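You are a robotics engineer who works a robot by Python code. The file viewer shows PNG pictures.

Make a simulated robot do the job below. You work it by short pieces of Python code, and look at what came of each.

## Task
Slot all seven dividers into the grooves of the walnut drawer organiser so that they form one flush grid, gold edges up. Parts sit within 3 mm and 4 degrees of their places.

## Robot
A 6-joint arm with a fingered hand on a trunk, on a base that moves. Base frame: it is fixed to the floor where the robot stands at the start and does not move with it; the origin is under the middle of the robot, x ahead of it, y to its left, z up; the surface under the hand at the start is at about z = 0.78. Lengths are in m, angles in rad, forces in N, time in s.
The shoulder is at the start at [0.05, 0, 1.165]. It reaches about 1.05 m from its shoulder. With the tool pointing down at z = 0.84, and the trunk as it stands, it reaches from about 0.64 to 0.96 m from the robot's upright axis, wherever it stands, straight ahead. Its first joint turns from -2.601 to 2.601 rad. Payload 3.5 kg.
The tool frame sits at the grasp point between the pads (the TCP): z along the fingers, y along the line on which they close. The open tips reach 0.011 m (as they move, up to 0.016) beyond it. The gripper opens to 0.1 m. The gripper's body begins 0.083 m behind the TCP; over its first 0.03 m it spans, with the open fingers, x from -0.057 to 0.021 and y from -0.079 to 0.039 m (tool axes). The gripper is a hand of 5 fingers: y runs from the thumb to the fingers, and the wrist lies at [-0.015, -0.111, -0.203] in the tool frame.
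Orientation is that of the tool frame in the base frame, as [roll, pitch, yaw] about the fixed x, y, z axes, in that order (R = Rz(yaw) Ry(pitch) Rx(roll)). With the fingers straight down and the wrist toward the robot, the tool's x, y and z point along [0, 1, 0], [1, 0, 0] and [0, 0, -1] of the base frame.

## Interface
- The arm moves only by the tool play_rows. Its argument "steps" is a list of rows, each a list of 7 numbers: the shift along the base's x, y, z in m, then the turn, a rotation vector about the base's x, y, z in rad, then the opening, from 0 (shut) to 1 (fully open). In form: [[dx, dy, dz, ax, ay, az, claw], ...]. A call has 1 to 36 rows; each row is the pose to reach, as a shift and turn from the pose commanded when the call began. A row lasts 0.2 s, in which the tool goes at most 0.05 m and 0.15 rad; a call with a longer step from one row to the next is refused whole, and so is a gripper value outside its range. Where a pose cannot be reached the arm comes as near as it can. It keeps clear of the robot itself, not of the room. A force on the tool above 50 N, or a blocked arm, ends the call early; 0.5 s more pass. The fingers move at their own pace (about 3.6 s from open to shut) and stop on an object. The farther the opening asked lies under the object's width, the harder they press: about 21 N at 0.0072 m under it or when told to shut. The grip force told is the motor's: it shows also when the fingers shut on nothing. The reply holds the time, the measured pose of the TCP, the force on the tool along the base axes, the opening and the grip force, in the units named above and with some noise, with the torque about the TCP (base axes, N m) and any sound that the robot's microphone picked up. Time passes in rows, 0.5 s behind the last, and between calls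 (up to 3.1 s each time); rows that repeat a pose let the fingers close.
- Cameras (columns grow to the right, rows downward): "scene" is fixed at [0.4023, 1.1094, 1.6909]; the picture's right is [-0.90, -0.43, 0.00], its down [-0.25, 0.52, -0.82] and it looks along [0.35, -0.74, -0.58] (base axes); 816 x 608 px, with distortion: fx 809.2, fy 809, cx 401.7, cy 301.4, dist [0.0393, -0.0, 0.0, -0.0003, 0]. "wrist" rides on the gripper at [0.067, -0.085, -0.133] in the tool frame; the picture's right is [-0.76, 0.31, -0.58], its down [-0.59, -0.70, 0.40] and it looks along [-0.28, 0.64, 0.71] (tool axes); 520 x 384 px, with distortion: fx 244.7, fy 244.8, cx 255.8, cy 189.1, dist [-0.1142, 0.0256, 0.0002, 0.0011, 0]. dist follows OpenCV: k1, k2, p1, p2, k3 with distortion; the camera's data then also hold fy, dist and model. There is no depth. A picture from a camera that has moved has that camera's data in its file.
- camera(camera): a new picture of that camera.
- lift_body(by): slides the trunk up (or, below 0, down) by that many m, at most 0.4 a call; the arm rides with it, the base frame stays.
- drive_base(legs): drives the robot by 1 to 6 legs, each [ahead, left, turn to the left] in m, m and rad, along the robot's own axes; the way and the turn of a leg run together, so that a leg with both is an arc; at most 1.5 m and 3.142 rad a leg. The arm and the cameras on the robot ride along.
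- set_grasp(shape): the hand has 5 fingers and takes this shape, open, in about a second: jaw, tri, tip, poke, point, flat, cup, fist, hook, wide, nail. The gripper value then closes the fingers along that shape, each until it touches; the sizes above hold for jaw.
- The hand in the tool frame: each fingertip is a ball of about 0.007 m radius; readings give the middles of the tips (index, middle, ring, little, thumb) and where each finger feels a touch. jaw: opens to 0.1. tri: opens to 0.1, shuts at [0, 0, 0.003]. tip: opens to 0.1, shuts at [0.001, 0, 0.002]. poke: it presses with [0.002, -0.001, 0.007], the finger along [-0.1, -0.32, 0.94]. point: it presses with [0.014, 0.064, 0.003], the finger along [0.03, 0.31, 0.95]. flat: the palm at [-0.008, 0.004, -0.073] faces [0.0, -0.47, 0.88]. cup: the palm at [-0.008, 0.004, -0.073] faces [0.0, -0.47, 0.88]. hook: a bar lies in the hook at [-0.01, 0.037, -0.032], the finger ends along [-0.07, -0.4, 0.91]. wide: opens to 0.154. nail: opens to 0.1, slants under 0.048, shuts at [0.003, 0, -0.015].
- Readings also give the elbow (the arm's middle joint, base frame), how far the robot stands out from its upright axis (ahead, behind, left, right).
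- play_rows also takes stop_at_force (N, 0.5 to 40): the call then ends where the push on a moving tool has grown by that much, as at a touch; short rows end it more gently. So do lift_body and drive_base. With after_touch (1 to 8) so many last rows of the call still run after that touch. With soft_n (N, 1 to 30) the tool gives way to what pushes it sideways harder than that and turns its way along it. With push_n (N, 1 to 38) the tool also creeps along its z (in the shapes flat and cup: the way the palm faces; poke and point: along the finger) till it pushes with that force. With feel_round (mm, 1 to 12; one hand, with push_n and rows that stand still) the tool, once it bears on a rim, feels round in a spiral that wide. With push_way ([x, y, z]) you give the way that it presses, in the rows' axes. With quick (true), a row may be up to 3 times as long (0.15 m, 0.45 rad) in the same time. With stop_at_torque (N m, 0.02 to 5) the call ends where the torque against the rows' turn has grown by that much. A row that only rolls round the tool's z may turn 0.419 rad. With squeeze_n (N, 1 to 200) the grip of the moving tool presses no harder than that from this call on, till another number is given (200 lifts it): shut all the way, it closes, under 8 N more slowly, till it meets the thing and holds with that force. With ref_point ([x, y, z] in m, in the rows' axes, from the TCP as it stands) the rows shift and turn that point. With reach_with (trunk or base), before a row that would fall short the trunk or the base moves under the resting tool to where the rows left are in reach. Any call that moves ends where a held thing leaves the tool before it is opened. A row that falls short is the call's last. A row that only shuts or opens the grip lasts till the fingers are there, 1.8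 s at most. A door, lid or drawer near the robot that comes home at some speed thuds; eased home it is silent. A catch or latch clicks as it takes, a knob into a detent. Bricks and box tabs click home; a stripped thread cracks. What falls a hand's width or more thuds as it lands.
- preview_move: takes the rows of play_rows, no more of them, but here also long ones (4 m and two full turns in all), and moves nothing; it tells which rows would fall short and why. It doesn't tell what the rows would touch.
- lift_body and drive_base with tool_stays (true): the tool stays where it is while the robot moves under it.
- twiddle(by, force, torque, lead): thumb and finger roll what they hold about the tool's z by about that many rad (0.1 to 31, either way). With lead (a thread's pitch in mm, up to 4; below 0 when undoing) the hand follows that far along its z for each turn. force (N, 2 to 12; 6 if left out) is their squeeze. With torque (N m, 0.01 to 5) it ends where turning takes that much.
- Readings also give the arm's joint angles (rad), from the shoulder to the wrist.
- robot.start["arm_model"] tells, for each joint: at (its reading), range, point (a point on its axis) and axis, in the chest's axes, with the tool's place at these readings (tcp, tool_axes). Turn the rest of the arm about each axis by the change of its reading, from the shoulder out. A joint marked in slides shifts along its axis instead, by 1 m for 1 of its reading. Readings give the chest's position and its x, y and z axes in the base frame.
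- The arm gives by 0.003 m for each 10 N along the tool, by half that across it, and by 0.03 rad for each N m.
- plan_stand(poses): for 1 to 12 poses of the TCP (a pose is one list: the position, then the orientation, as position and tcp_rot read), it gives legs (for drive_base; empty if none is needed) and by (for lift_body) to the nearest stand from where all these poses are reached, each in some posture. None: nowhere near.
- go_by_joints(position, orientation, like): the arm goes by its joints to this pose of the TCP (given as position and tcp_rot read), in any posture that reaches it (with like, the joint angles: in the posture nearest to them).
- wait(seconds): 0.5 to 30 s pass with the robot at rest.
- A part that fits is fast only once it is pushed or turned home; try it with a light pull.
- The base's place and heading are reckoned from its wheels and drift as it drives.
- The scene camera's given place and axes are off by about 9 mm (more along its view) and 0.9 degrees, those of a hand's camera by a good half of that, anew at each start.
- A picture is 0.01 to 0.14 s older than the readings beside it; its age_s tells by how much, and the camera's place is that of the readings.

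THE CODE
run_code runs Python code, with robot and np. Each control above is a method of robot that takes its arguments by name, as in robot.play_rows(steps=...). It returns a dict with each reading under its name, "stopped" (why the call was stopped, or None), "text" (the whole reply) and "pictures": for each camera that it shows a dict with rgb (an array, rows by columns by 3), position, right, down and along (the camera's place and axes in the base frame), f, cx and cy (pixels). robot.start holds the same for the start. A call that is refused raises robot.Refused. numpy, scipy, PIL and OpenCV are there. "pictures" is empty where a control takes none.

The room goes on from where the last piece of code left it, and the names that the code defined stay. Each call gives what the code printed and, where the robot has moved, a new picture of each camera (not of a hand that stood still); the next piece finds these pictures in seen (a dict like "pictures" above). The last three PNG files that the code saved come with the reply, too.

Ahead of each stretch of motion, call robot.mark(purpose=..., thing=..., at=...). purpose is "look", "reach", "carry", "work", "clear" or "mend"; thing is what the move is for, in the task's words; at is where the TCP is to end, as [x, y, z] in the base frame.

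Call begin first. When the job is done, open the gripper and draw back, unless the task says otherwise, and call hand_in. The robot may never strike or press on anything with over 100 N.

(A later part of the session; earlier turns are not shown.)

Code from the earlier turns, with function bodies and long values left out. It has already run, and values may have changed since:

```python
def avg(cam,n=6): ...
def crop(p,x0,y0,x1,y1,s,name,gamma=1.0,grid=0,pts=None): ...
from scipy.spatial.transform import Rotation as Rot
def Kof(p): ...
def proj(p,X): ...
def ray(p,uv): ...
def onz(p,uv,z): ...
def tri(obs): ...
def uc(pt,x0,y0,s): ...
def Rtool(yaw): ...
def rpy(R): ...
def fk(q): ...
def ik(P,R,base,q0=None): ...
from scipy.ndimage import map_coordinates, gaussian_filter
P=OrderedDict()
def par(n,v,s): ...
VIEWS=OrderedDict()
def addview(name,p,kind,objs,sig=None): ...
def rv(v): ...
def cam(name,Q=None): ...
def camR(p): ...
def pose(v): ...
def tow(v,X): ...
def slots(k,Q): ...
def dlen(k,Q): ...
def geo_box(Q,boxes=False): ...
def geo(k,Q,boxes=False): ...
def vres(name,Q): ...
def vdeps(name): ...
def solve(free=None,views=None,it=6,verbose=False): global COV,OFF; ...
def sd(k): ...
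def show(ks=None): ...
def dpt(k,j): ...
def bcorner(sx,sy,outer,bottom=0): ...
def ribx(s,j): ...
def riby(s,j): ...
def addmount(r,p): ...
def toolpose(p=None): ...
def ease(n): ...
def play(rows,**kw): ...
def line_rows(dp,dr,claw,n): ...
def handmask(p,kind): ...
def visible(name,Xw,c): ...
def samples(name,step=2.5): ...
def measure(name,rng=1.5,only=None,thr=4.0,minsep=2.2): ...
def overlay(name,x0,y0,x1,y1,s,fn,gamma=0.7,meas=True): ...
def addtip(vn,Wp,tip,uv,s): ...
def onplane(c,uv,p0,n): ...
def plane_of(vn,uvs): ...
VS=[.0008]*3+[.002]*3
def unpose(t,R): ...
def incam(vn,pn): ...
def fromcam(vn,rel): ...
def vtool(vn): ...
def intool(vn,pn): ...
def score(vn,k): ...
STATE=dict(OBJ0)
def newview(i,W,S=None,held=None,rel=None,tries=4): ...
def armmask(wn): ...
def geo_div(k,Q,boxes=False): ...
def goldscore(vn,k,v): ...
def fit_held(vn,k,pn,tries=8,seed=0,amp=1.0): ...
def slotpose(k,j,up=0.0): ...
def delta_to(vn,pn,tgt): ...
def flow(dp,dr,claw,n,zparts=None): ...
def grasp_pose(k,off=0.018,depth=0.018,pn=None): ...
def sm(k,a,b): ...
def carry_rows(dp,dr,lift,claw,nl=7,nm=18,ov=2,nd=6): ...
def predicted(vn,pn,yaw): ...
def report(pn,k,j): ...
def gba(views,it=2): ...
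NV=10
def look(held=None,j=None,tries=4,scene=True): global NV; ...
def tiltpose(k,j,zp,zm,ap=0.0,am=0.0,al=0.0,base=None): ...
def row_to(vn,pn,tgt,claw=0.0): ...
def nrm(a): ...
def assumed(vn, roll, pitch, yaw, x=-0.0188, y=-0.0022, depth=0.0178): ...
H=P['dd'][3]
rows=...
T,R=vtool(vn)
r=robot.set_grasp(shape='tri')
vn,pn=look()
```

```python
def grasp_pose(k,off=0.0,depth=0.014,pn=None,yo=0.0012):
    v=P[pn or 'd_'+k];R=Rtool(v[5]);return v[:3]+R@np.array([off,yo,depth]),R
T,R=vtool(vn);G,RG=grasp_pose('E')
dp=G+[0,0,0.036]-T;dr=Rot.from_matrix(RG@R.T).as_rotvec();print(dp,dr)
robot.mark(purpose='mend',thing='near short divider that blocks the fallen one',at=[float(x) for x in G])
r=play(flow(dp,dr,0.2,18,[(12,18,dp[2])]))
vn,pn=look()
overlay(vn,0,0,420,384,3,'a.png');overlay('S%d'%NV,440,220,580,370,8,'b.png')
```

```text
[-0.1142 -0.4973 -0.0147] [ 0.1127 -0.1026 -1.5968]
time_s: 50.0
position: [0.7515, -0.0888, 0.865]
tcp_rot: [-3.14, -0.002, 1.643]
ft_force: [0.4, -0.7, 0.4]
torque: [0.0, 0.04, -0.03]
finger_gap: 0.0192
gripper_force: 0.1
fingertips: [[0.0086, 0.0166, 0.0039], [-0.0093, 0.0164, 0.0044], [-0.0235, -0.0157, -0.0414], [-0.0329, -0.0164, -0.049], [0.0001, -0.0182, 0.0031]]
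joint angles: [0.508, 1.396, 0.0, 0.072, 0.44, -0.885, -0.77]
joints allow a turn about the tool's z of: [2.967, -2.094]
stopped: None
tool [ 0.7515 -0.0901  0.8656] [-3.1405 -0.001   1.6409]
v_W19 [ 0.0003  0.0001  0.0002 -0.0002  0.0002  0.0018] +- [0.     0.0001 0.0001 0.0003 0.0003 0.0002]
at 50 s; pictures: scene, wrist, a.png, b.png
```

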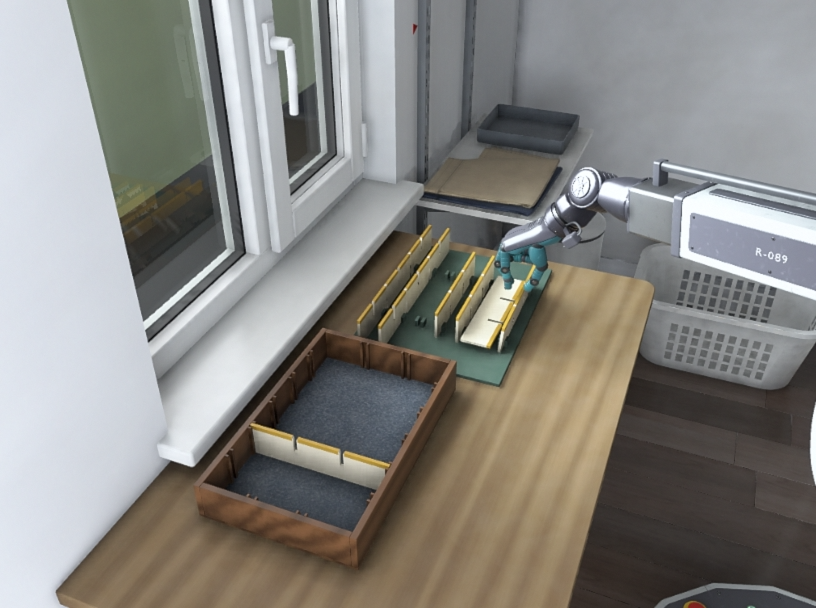

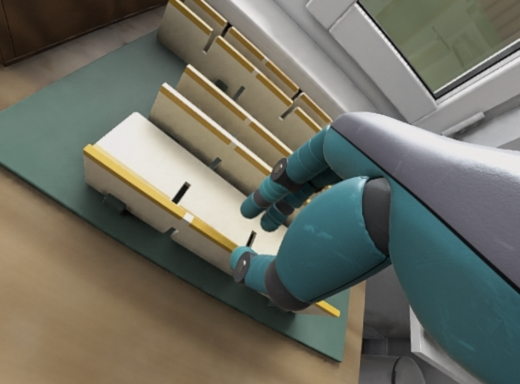

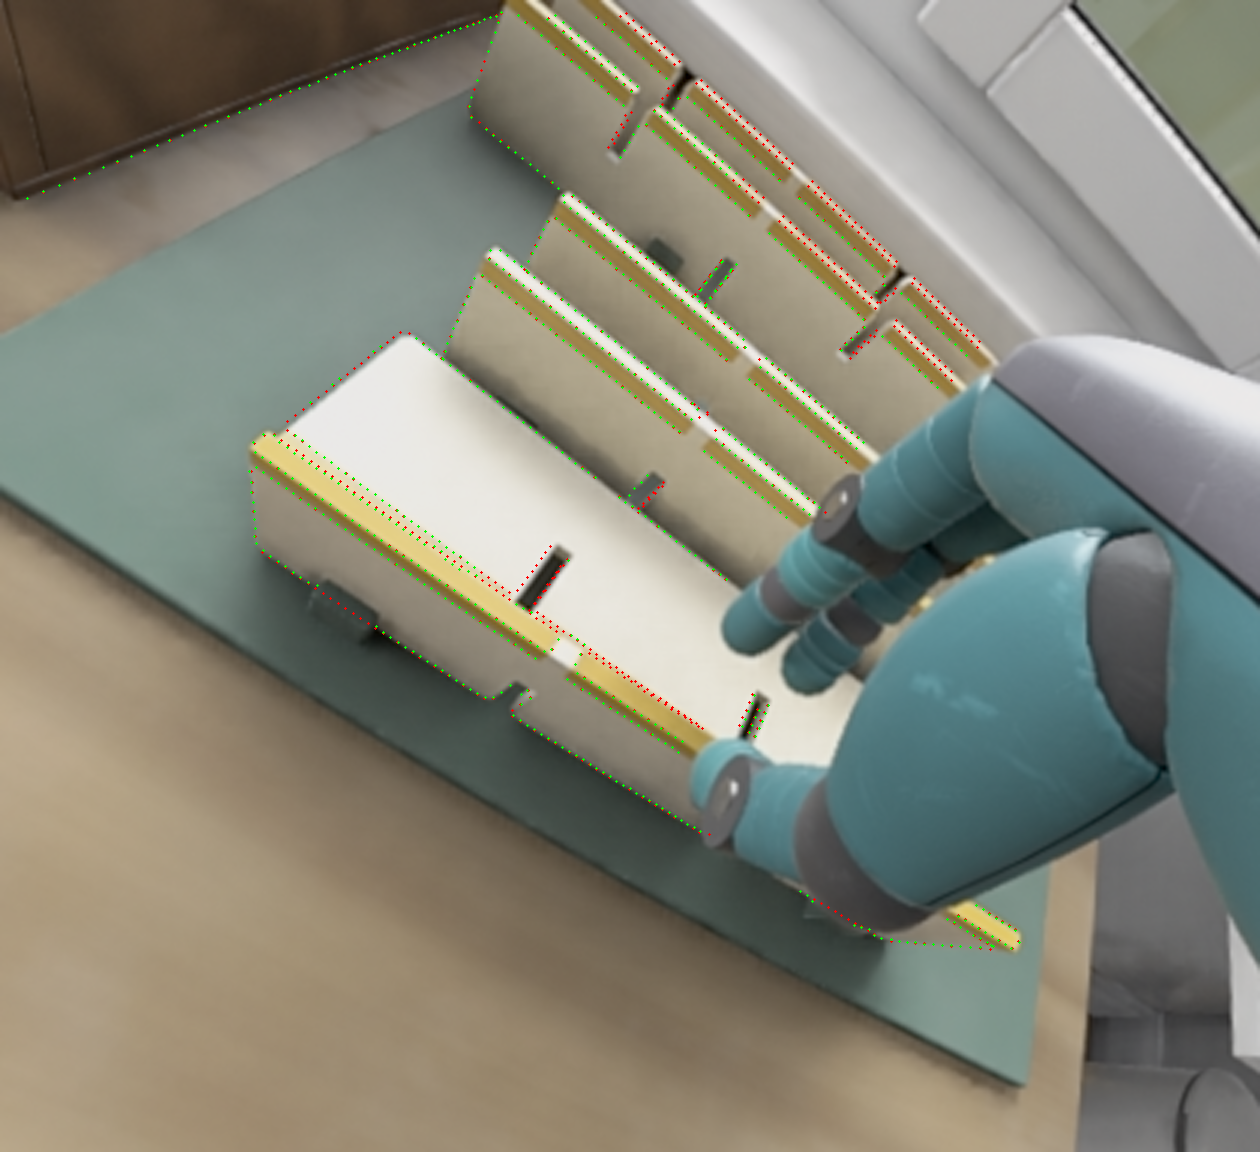

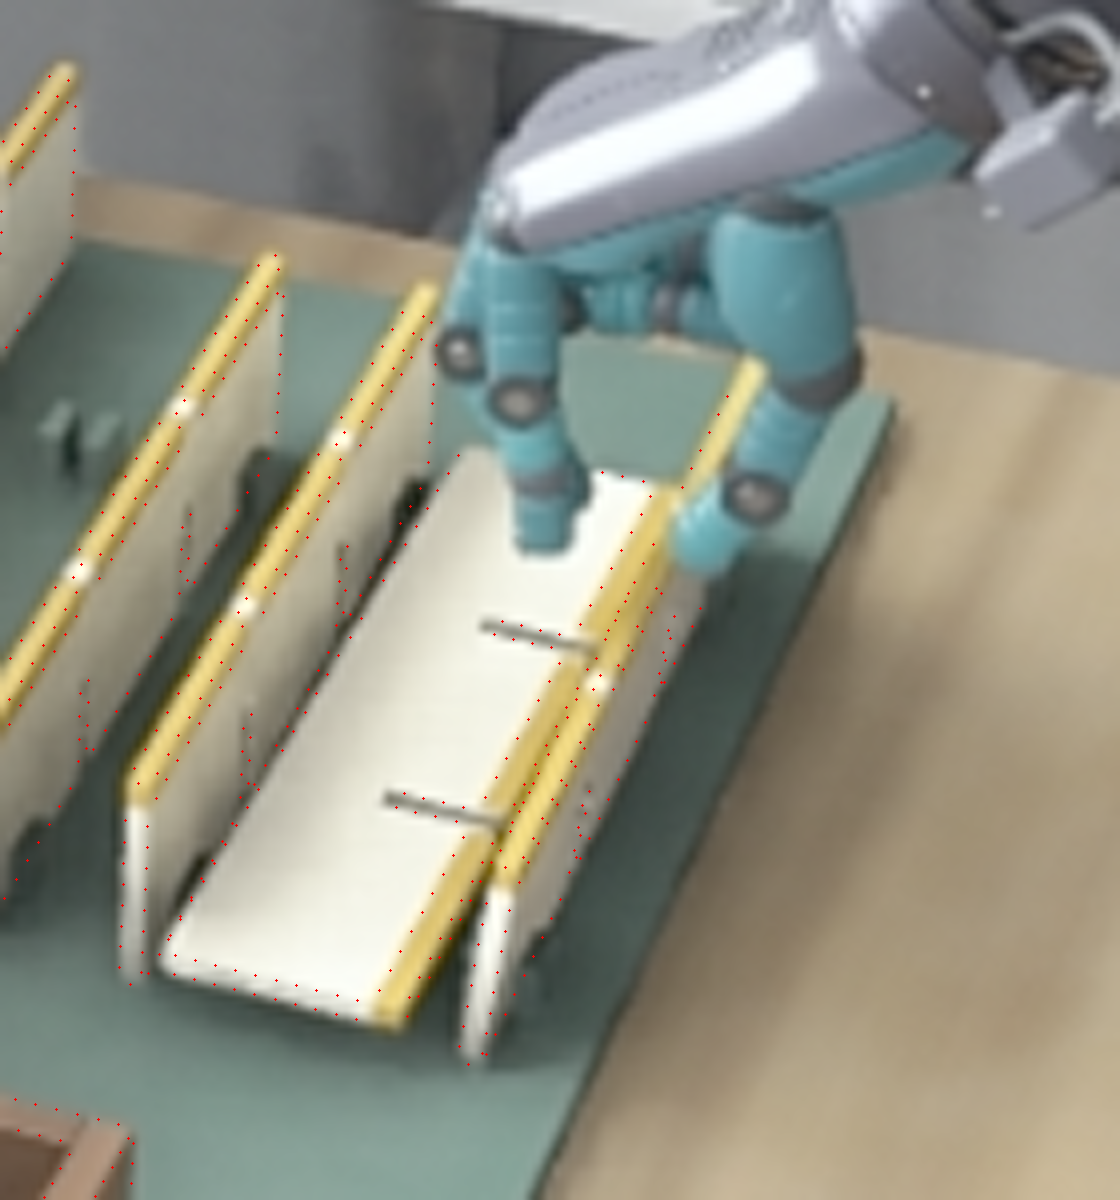

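```python
def grasp_pose(k,off=0.0,depth=0.017,pn=None,yo=0.0012):
    v=P[pn or 'd_'+k];R=Rtool(v[5]);return v[:3]+R@np.array([off,yo,depth]),R
def look_grasp(k,pn0,tries=3):
    global NV
    NV+=1;W=avg('wrist',6);S=avg('scene',2)
    addview('tmp',W,'wrist',STATE,VS);rel=incam('tmp',pn0);del VIEWS['tmp'],P['v_tmp']
    newview(NV,W,S,k,rel,tries);return 'W%d'%NV,'h%d'%NV
T,R=vtool(vn);G,RG=grasp_pose('E');print(T,G)
rows=line_rows(G-T,Rot.from_matrix(RG@R.T).as_rotvec(),0.2,5)
rows.append(rows[-1][:6]+[0.025])
r=play(rows)
vn,pn=look_grasp('E','d_E')
overlay(vn,0,0,420,384,3,'a.png')
```

```text
[ 0.7519 -0.0898  0.8658] [ 0.7521 -0.0889  0.8273]
time_s: 53.0
position: [0.7532, -0.0893, 0.8273]
tcp_rot: [-3.14, -0.001, 1.646]
ft_force: [-1.4, -0.4, 0.2]
torque: [0.01, -0.02, -0.02]
finger_gap: 0.0037
gripper_force: 10.7
fingertips: [[0.0078, 0.0077, 0.0025], [-0.009, 0.0078, 0.0025], [-0.0237, -0.0181, -0.0472], [-0.0322, -0.0175, -0.0564], [0.0004, -0.0074, 0.0015]]
touch: [[0.0081, 0.0032, 0.0021], [-0.0091, 0.003, 0.0023], -, -, [-0.0002, -0.0016, 0.0033]]
joint angles: [0.504, 1.328, 0.0, 0.08, 0.463, -0.822, -0.805]
joints allow a turn about the tool's z of: [3.316, -2.443]
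stopped: None
tool [ 0.7531 -0.0886  0.8272] [-3.14   -0.0012  1.644 ]
3.4 2.56 3.44 3.4 
v_W20 [ 0.0005  0.0006 -0.0005 -0.0006 -0.0013 -0.0016] +- [0.0001 0.0002 0.0001 0.0004 0.0003 0.0006]
h20 [ 0.7535 -0.0894  0.8449  0.0264  0.0608  0.0585] +- [0.0002 0.0001 0.0002 0.0022 0.0018 0.0018]
in tool [-0.0013 -0.0003 -0.0181] [3.4543 1.5098 0.753 ]
at 53 s; pictures: scene, wrist, a.png
```

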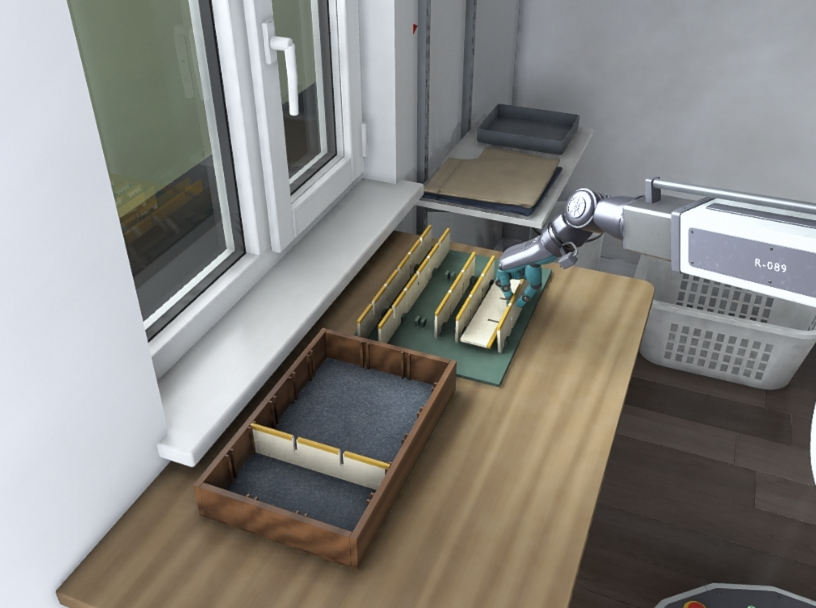

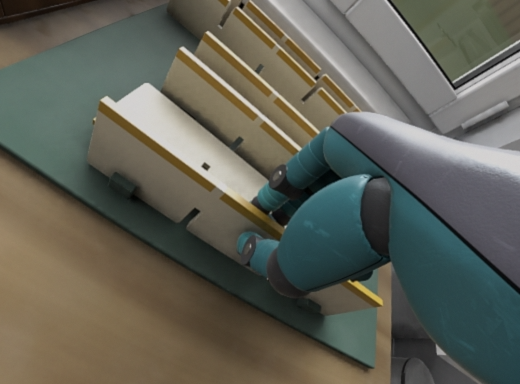

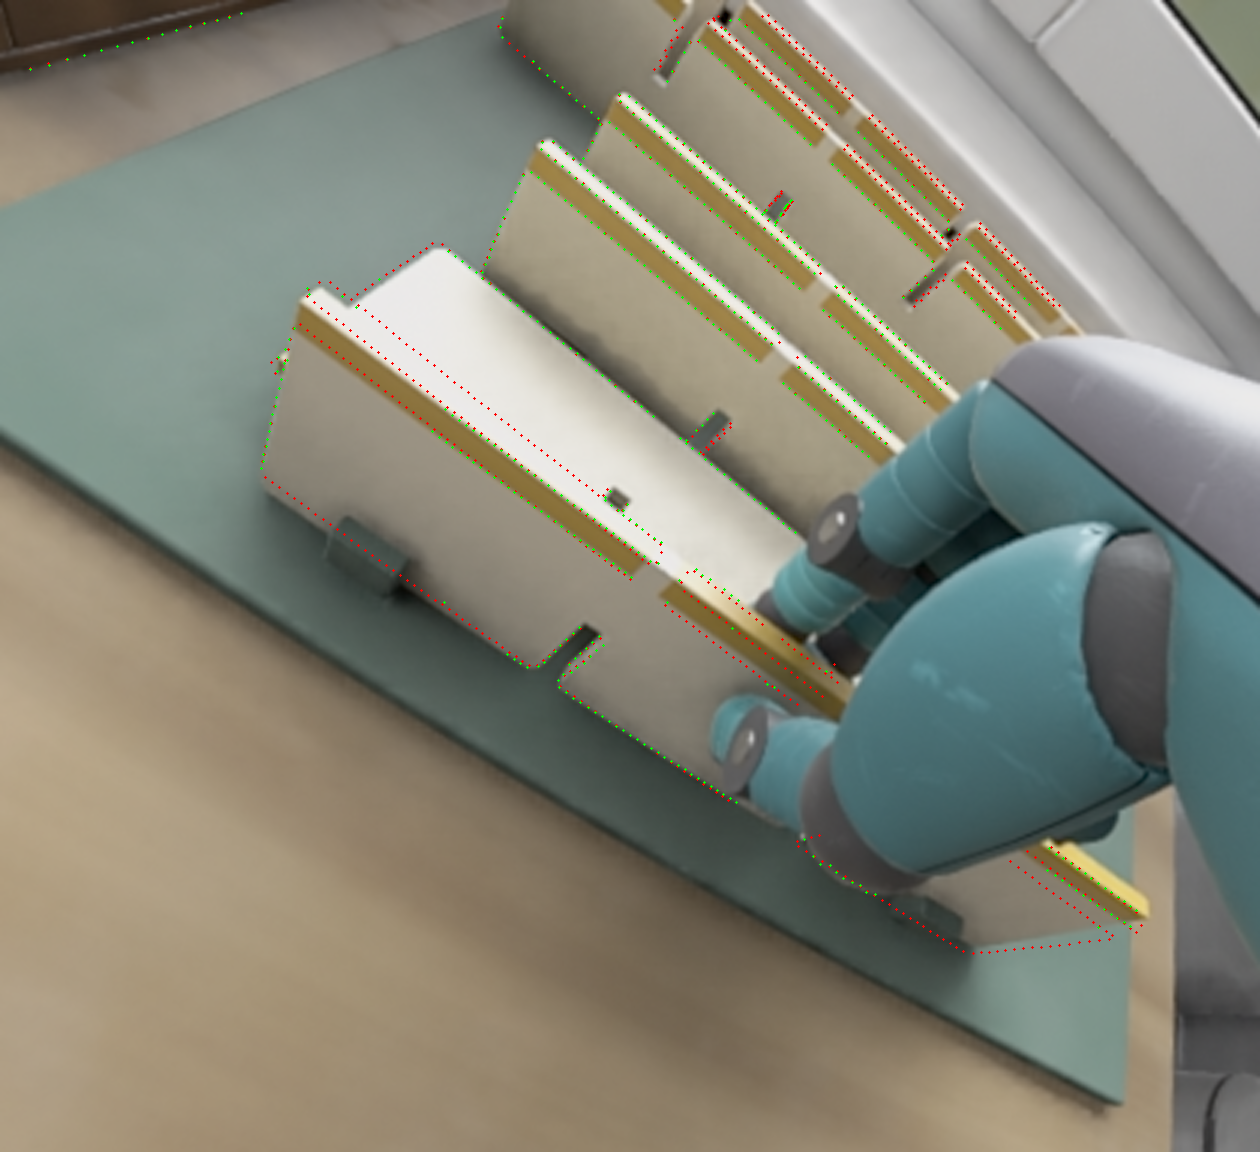

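```python
def quickscore(vn,k,t,Ro,c):
    V=VIEWS[vn]
    L=dlen(k,P)/2;T=P['dd'][2]/2;ys=np.linspace(-L+.002,L-.002,50)
    X=np.vstack([np.c_[np.full(50,x),ys,np.full(50,z)] for x,z in[(-T,-.001),(-T,-.0055),(-T,-.0085),(T+.002,0)]])
    uv=proj(c,X@Ro.T+t);y=map_coordinates(V['yel'],[uv[:,1],uv[:,0]],order=1).reshape(4,50).mean(1)
    return y[0]+y[1]-y[2]-0.5*y[3]
def fit_held(vn,k,pn,tries=6,seed=0,amp=1.0,rollr=9,quiet=False):
    p0=P[pn].copy();goldscore(vn,k,p0);T,R=vtool(vn);t,Ro=pose(p0);c=cam(vn);cand=[]
    for ro in np.arange(-rollr,rollr+.1,1.5):
        best=None
        for pi in(-2,-1,0,1,2):
            for ya in np.arange(-5,5.1,0.5):
                Q=rv(R@np.radians([ro,pi,ya]));tt=T+Q@(t-T);s=quickscore(vn,k,tt,Q@Ro,c)
                if best is None or s>best[0]: best=(s,tt,Q@Ro)
        cand.append(best)
    cand.sort(key=lambda x:-x[0]);best=None;rs=np.random.RandomState(seed)
    starts=[p0]+[unpose(x[1],x[2]) for x in cand[:3]]
    for i in range(len(starts)+tries):
        P[pn]=starts[i].copy() if i<len(starts) else best[1]+rs.randn(6)*np.array([.0008,.0008,.0008,.006,.03,.006])*amp
        for rng in (3,2,1.5,1.2):
            measure(vn,rng,only=[k]);solve([pn],[vn],it=4)
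        sc=score(vn,k)+goldscore(vn,k,P[pn])
        if best is None or sc>best[0]: best=(sc,P[pn].copy())
        print(round(sc,2),end=' ')
    P[pn]=best[1];print()
fit_held(vn,'E',pn)
for rng in(3,2,1.2):
    for v in('W19','S19','W20'): measure(v,rng if v[0]=='W' else 1.2)
    solve(['f_D','e_E',pn,'v_W19','v_W20','p_A'],['W19','S19','W20','W18'])
show();print(*intool(vn,pn));report('p_A','A',3)
overlay(vn,0,0,420,384,3,'a.png')
```

```text
4.99 4.99 4.99 4.99 4.99 4.99 4.99 4.99 4.99 4.99 
f_D [ 0.7619 -0.0772  0.8046  0.0016 -1.573   0.0496] +- [0.0001 0.0001 0.0002 0.002  0.002  0.0008]
e_E [ 0.7467 -0.089   0.8442  0.     -0.0934  0.0704] +- [0.0001 0.0001 0.0002 0.0012 0.0008 0.0006]
h20 [ 0.7557 -0.0883  0.8443 -0.0004  0.0953  0.0703] +- [0.0001 0.0001 0.0001 0.001  0.001  0.0008]
v_W19 [ 0.0003  0.0004 -0.0002 -0.0004 -0.0009  0.0013] +- [0.0001 0.0001 0.0001 0.0003 0.0003 0.0004]
v_W20 [ 0.0004  0.0005 -0.0004 -0.0006 -0.001  -0.0013] +- [0.0001 0.0002 0.0001 0.0004 0.0004 0.0005]
p_A [ 0.8845  0.4066  0.8451  0.0012 -0.0007  1.6313] +- [0.0001 0.     0.     0.0007 0.0007 0.0003]
[-0.0002  0.0022 -0.0174] [ 5.4252 -0.0443  0.0905]
bottom +end (across,along,up) mm [ -0.2   0.3 -55.3]  -end [ -0.5   0.3 -55.4]  top mid [-0.3  0.3  0.8]
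at 53 s; pictures: a.png
```

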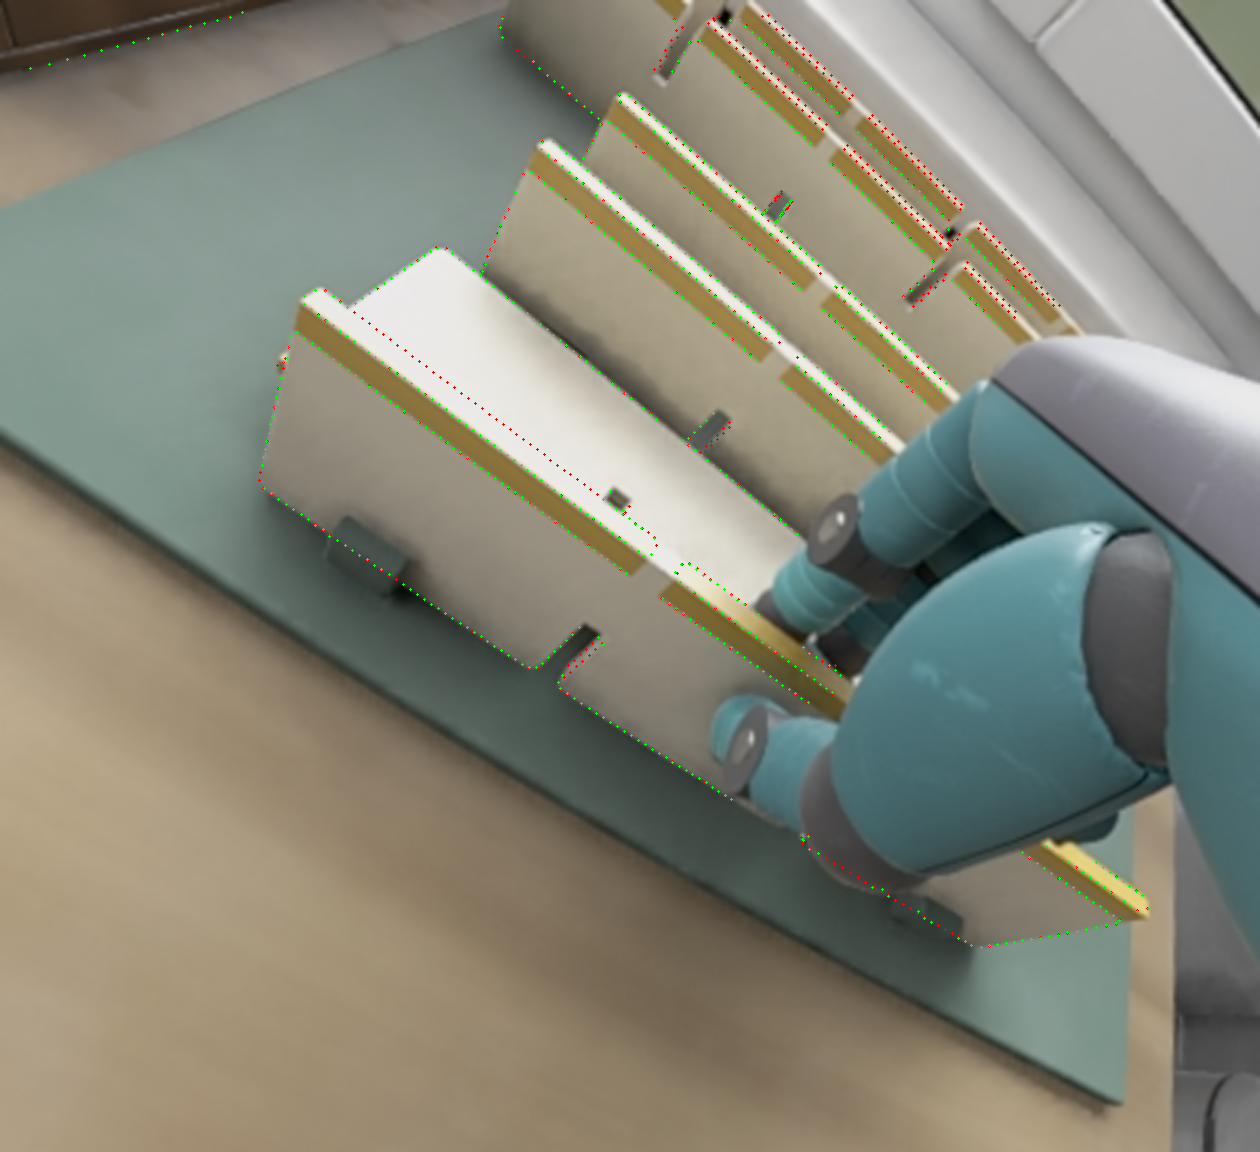

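```python
CL=0.025
def holder(k,up=0.0):
    v=P['d_'+k];return v[:3]+[0,0,up],rv([0,0,v[5]])
def report_base(pn,k,base):
    t,R=base;L=dlen(k,P)/2;H=P['dd'][3]
    X=(tow(P[pn],[[0,L,-H],[0,-L,-H],[0,0,0]])-t)@R
    print('bottom +end (across,along,up) mm',1000*(X[0]-[0,L,0]).round(4),' -end',1000*(X[1]+[0,L,0]).round(4),' top mid',1000*X[2].round(4))
dp,dr,Tn=delta_to(vn,assumed(vn,4.5,0,0,x=0,y=0.0005,depth=0.0174),holder('A',0.019));print(dp,dr,Tn)
k=np.arange(1,18);s=sm(k,4.5,13);z=0.080*sm(k,0,7)+(dp[2]-0.080)*sm(k,11,17)
rows=[[dp[0]*a-0.001*(1-a),dp[1]*a,b]+list(dr*a)+[CL] for a,b in zip(s,z)];print(np.array(rows)[:,:3])
del STATE['E']
robot.mark(purpose='mend',thing='near short divider to the free holder',at=[float(Tn[0]),float(Tn[1]),0.827])
r=play(rows)
vn,pn=look('E')
report_base(pn,'E',holder('A',-H))
overlay(vn,0,0,420,384,3,'a.png')
```

```text
[0.1564 0.0107 0.019 ] [ 0.0052 -0.079  -0.0009] [ 0.9099 -0.0776  0.8459]
[[-0.001   0.      0.0044]
 [-0.001   0.      0.0159]
 [-0.001   0.      0.0315]
 [-0.001   0.      0.0485]
 [ 0.0006  0.0001  0.0641]
 [ 0.012   0.0009  0.0756]
 [ 0.0318  0.0022  0.08  ]
 [ 0.0571  0.0039  0.08  ]
 [ 0.0846  0.0058  0.08  ]
 [ 0.1114  0.0076  0.08  ]
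 [ 0.1343  0.0092  0.08  ]
 [ 0.1503  0.0102  0.0755]
 [ 0.1564  0.0107  0.0642]
 [ 0.1564  0.0107  0.0495]
 [ 0.1564  0.0107  0.0348]
 [ 0.1564  0.0107  0.0235]
 [ 0.1564  0.0107  0.019 ]]
time_s: 56.9
position: [0.9102, -0.0767, 0.8454]
tcp_rot: [3.06, 0.002, 1.64]
ft_force: [-0.1, 0.0, 0.4]
torque: [0.0, -0.03, -0.04]
finger_gap: 0.0022
gripper_force: 0.8
fingertips: [[0.0092, 0.0105, 0.0035], [-0.0091, 0.0088, 0.0043], [-0.0233, -0.0178, -0.0458], [-0.0326, -0.0171, -0.0545], [-0.0003, -0.0095, 0.0029]]
touch: [[0.0097, 0.0043, 0.0028], [-0.0078, 0.0018, 0.0036], -, -, [-0.0004, -0.0019, 0.0037]]
joint angles: [0.389, 1.384, 0.0, 0.197, 0.436, -0.759, -0.679]
joints allow a turn about the tool's z of: [2.443, -1.396]
stopped: None
tool [ 0.9119 -0.0773  0.8458] [3.0593 0.0025 1.6403]
2.55 5.57 5.57 5.57 5.57 5.57 5.57 5.57 
v_W21 [-0.0012 -0.0003  0.0005 -0.0011  0.0014 -0.0007] +- [0.     0.     0.     0.0002 0.0002 0.0001]
h21 [ 0.9099 -0.0776  0.8623 -0.0233 -0.0514 -0.0467] +- [0.0001 0.0001 0.0001 0.0008 0.0008 0.0006]
in tool [ 0.0002  0.0007 -0.0161] [ 1.7658 -1.5725  6.5633]
bottom +end (across,along,up) mm [15.4 -2.5 15.4]  -end [-11.3  -0.8  20.7]  top mid [-0.7 -0.  74.1]
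at 57 s; pictures: scene, wrist, a.png
```

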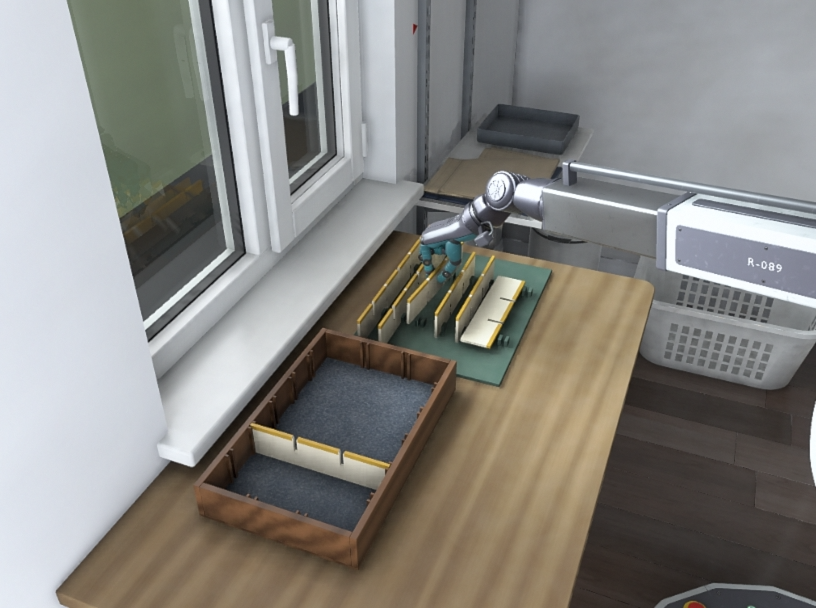

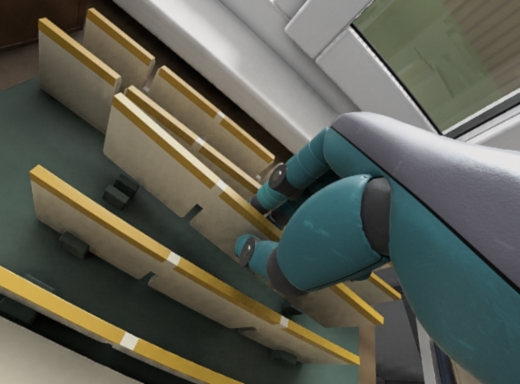

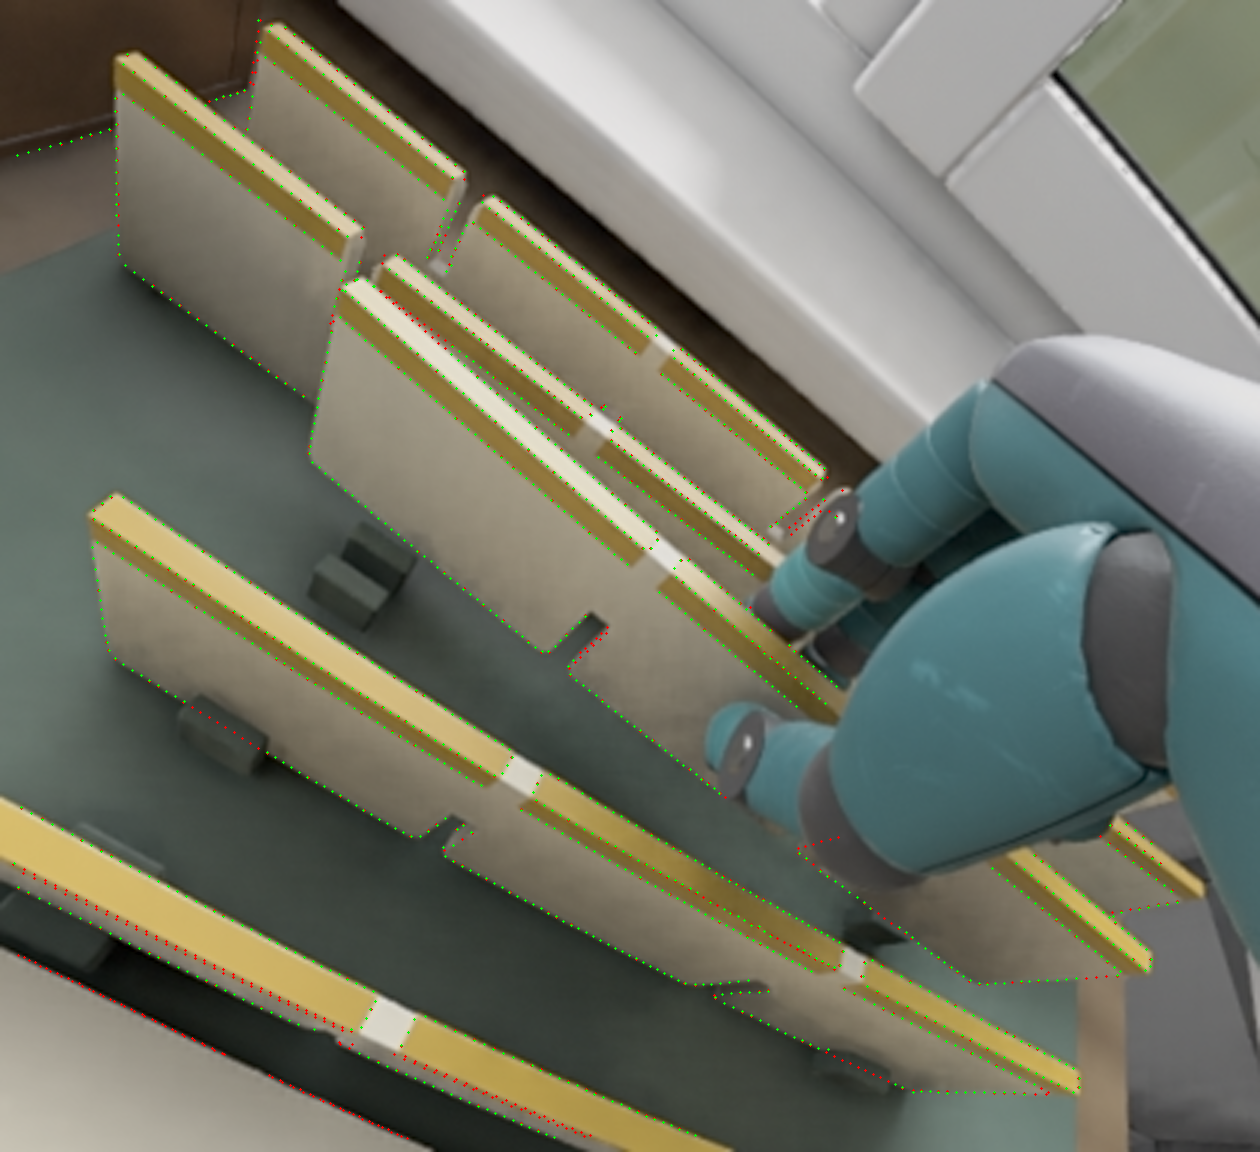

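```python
BA=holder('A',-H)
dp,dr,Tn=delta_to(vn,pn,tiltpose('E',0,0.017,0.017,base=BA));print(dp,dr)
r=play(line_rows(dp,dr,CL,4))
vn,pn=look('E')
report_base(pn,'E',BA)
overlay(vn,0,0,420,384,3,'a.png')
```

```text
[-0.0002  0.0004 -0.0009] [0.0227 0.0517 0.1177]
time_s: 58.2
position: [0.9098, -0.0772, 0.846]
tcp_rot: [3.108, -0.033, 1.752]
ft_force: [0.6, 0.2, 0.0]
torque: [-0.02, 0.01, -0.01]
finger_gap: 0.0017
gripper_force: 0.7
fingertips: [[0.0084, 0.0094, 0.0031], [-0.0091, 0.0088, 0.0043], [-0.023, -0.0168, -0.0416], [-0.0328, -0.0156, -0.0503], [0.0005, -0.0088, 0.0042]]
touch: [[0.009, 0.004, 0.0024], [-0.0082, 0.0028, 0.0035], -, -, [-0.0005, -0.0021, 0.0038]]
joint angles: [0.407, 1.396, 0.0, 0.216, 0.497, -0.881, -0.794]
joints allow a turn about the tool's z of: [2.443, -1.047]
stopped: None
tool [ 0.9103 -0.0768  0.8455] [ 3.1082 -0.0322  1.7528]
5.53 5.53 5.53 5.53 5.53 5.53 5.53 5.53 
v_W22 [-0.0004 -0.0006 -0.     -0.0011  0.0008 -0.001 ] +- [0.     0.0001 0.     0.0002 0.0002 0.0001]
h22 [ 0.91   -0.0782  0.8607  0.0125 -0.0122  0.045 ] +- [0.0001 0.0001 0.0001 0.0008 0.0008 0.0006]
in tool [-0.0001  0.0006 -0.0153] [ 0.9809 -1.2442  7.7561]
bottom +end (across,along,up) mm [ 3.   0.  17.8]  -end [-2.9  0.1 15. ]  top mid [-0.7 -0.6 72.5]
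at 58 s; pictures: scene, wrist, a.png
```

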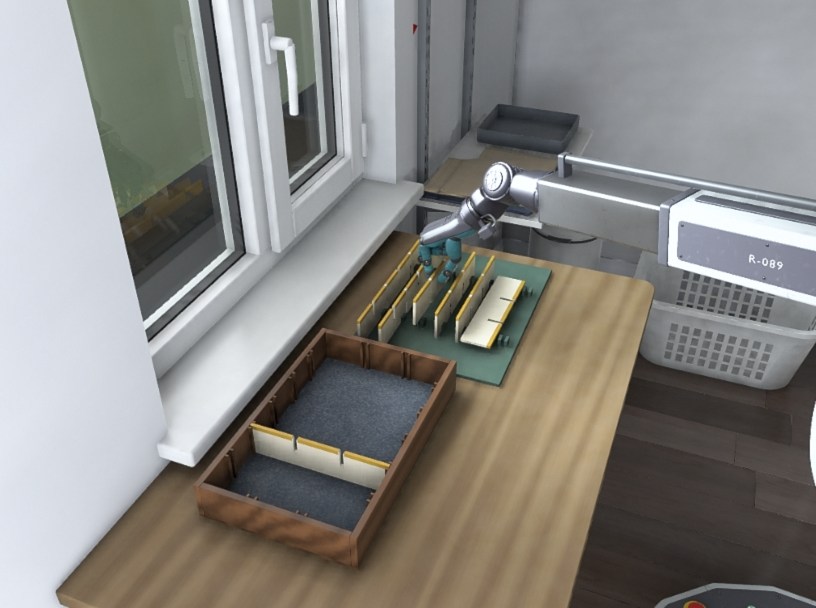

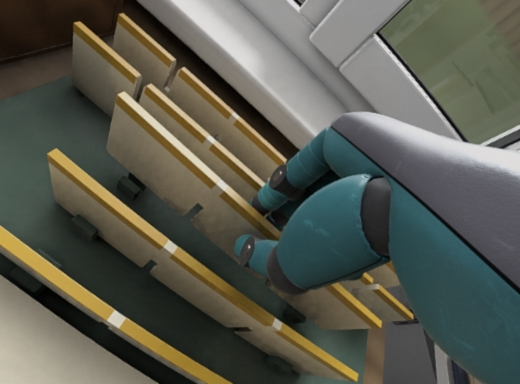

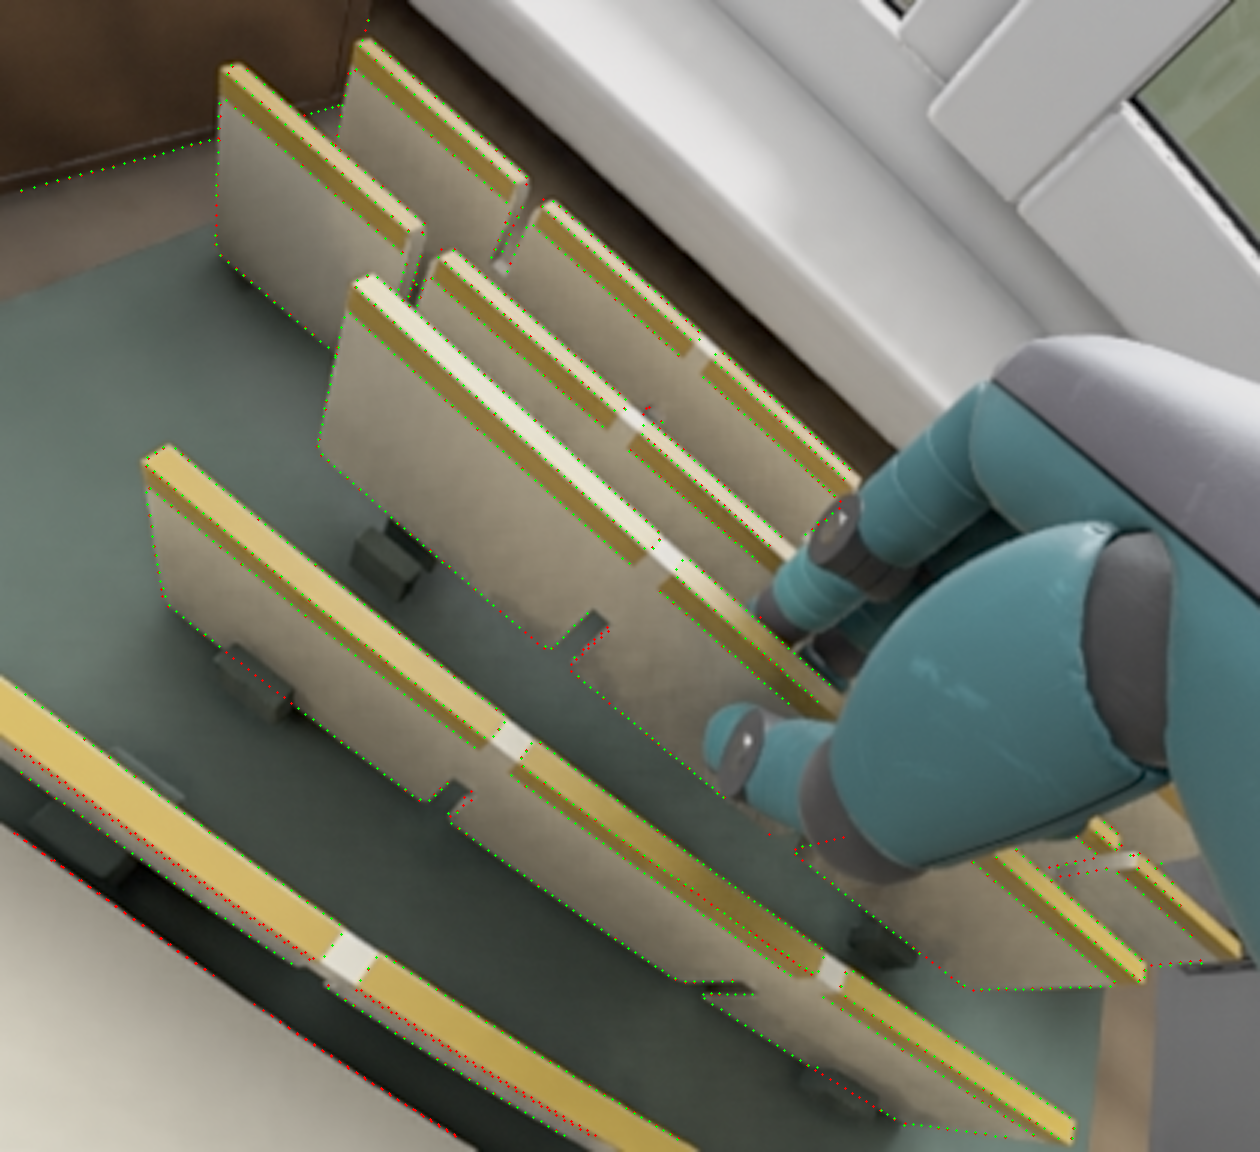

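```python
rows=[row_to(vn,pn,tiltpose('E',0,a,b,-0.0003,0.0003,base=BA),CL) for a,b in[(0.017,0.016),(0.0155,0.015),(0.0115,0.011)]]
r=play(rows)
vn,pn=look('E')
report_base(pn,'E',BA)
overlay(vn,0,0,420,384,3,'a.png')
```

```text
time_s: 59.0
position: [0.9096, -0.0763, 0.8405]
tcp_rot: [3.124, -0.018, 1.779]
ft_force: [-0.5, 0.7, 0.4]
torque: [0.02, 0.03, 0.02]
finger_gap: 0.0017
gripper_force: 0.7
fingertips: [[0.0084, 0.0094, 0.0031], [-0.0091, 0.0088, 0.0043], [-0.023, -0.0168, -0.0416], [-0.0328, -0.0156, -0.0503], [0.0005, -0.0088, 0.0042]]
touch: [[0.0088, 0.0039, 0.0019], [-0.0074, 0.0017, 0.0038], -, -, [-0.0007, -0.0016, 0.0036]]
joint angles: [0.405, 1.393, 0.0, 0.22, 0.489, -0.892, -0.815]
joints allow a turn about the tool's z of: [2.443, -1.047]
stopped: None
tool [ 0.9102 -0.0767  0.8408] [ 3.1225 -0.0198  1.7782]
5.59 5.59 5.59 5.59 5.59 5.59 5.59 5.59 
v_W23 [-0.0001  0.0001 -0.0002 -0.0015  0.0011 -0.0006] +- [0.     0.     0.     0.0002 0.0002 0.0001]
h23 [ 0.9104 -0.0771  0.8558 -0.0016 -0.0002  0.0705] +- [0.0001 0.0001 0.0001 0.0008 0.0008 0.0006]
in tool [-0.0001  0.0006 -0.0153] [ 0.9356 -1.2154  7.7924]
bottom +end (across,along,up) mm [-0.1  0.3 11.3]  -end [-0.2  0.3 11.6]  top mid [-0.2  0.4 67.6]
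at 59 s; pictures: scene, wrist, a.png
```

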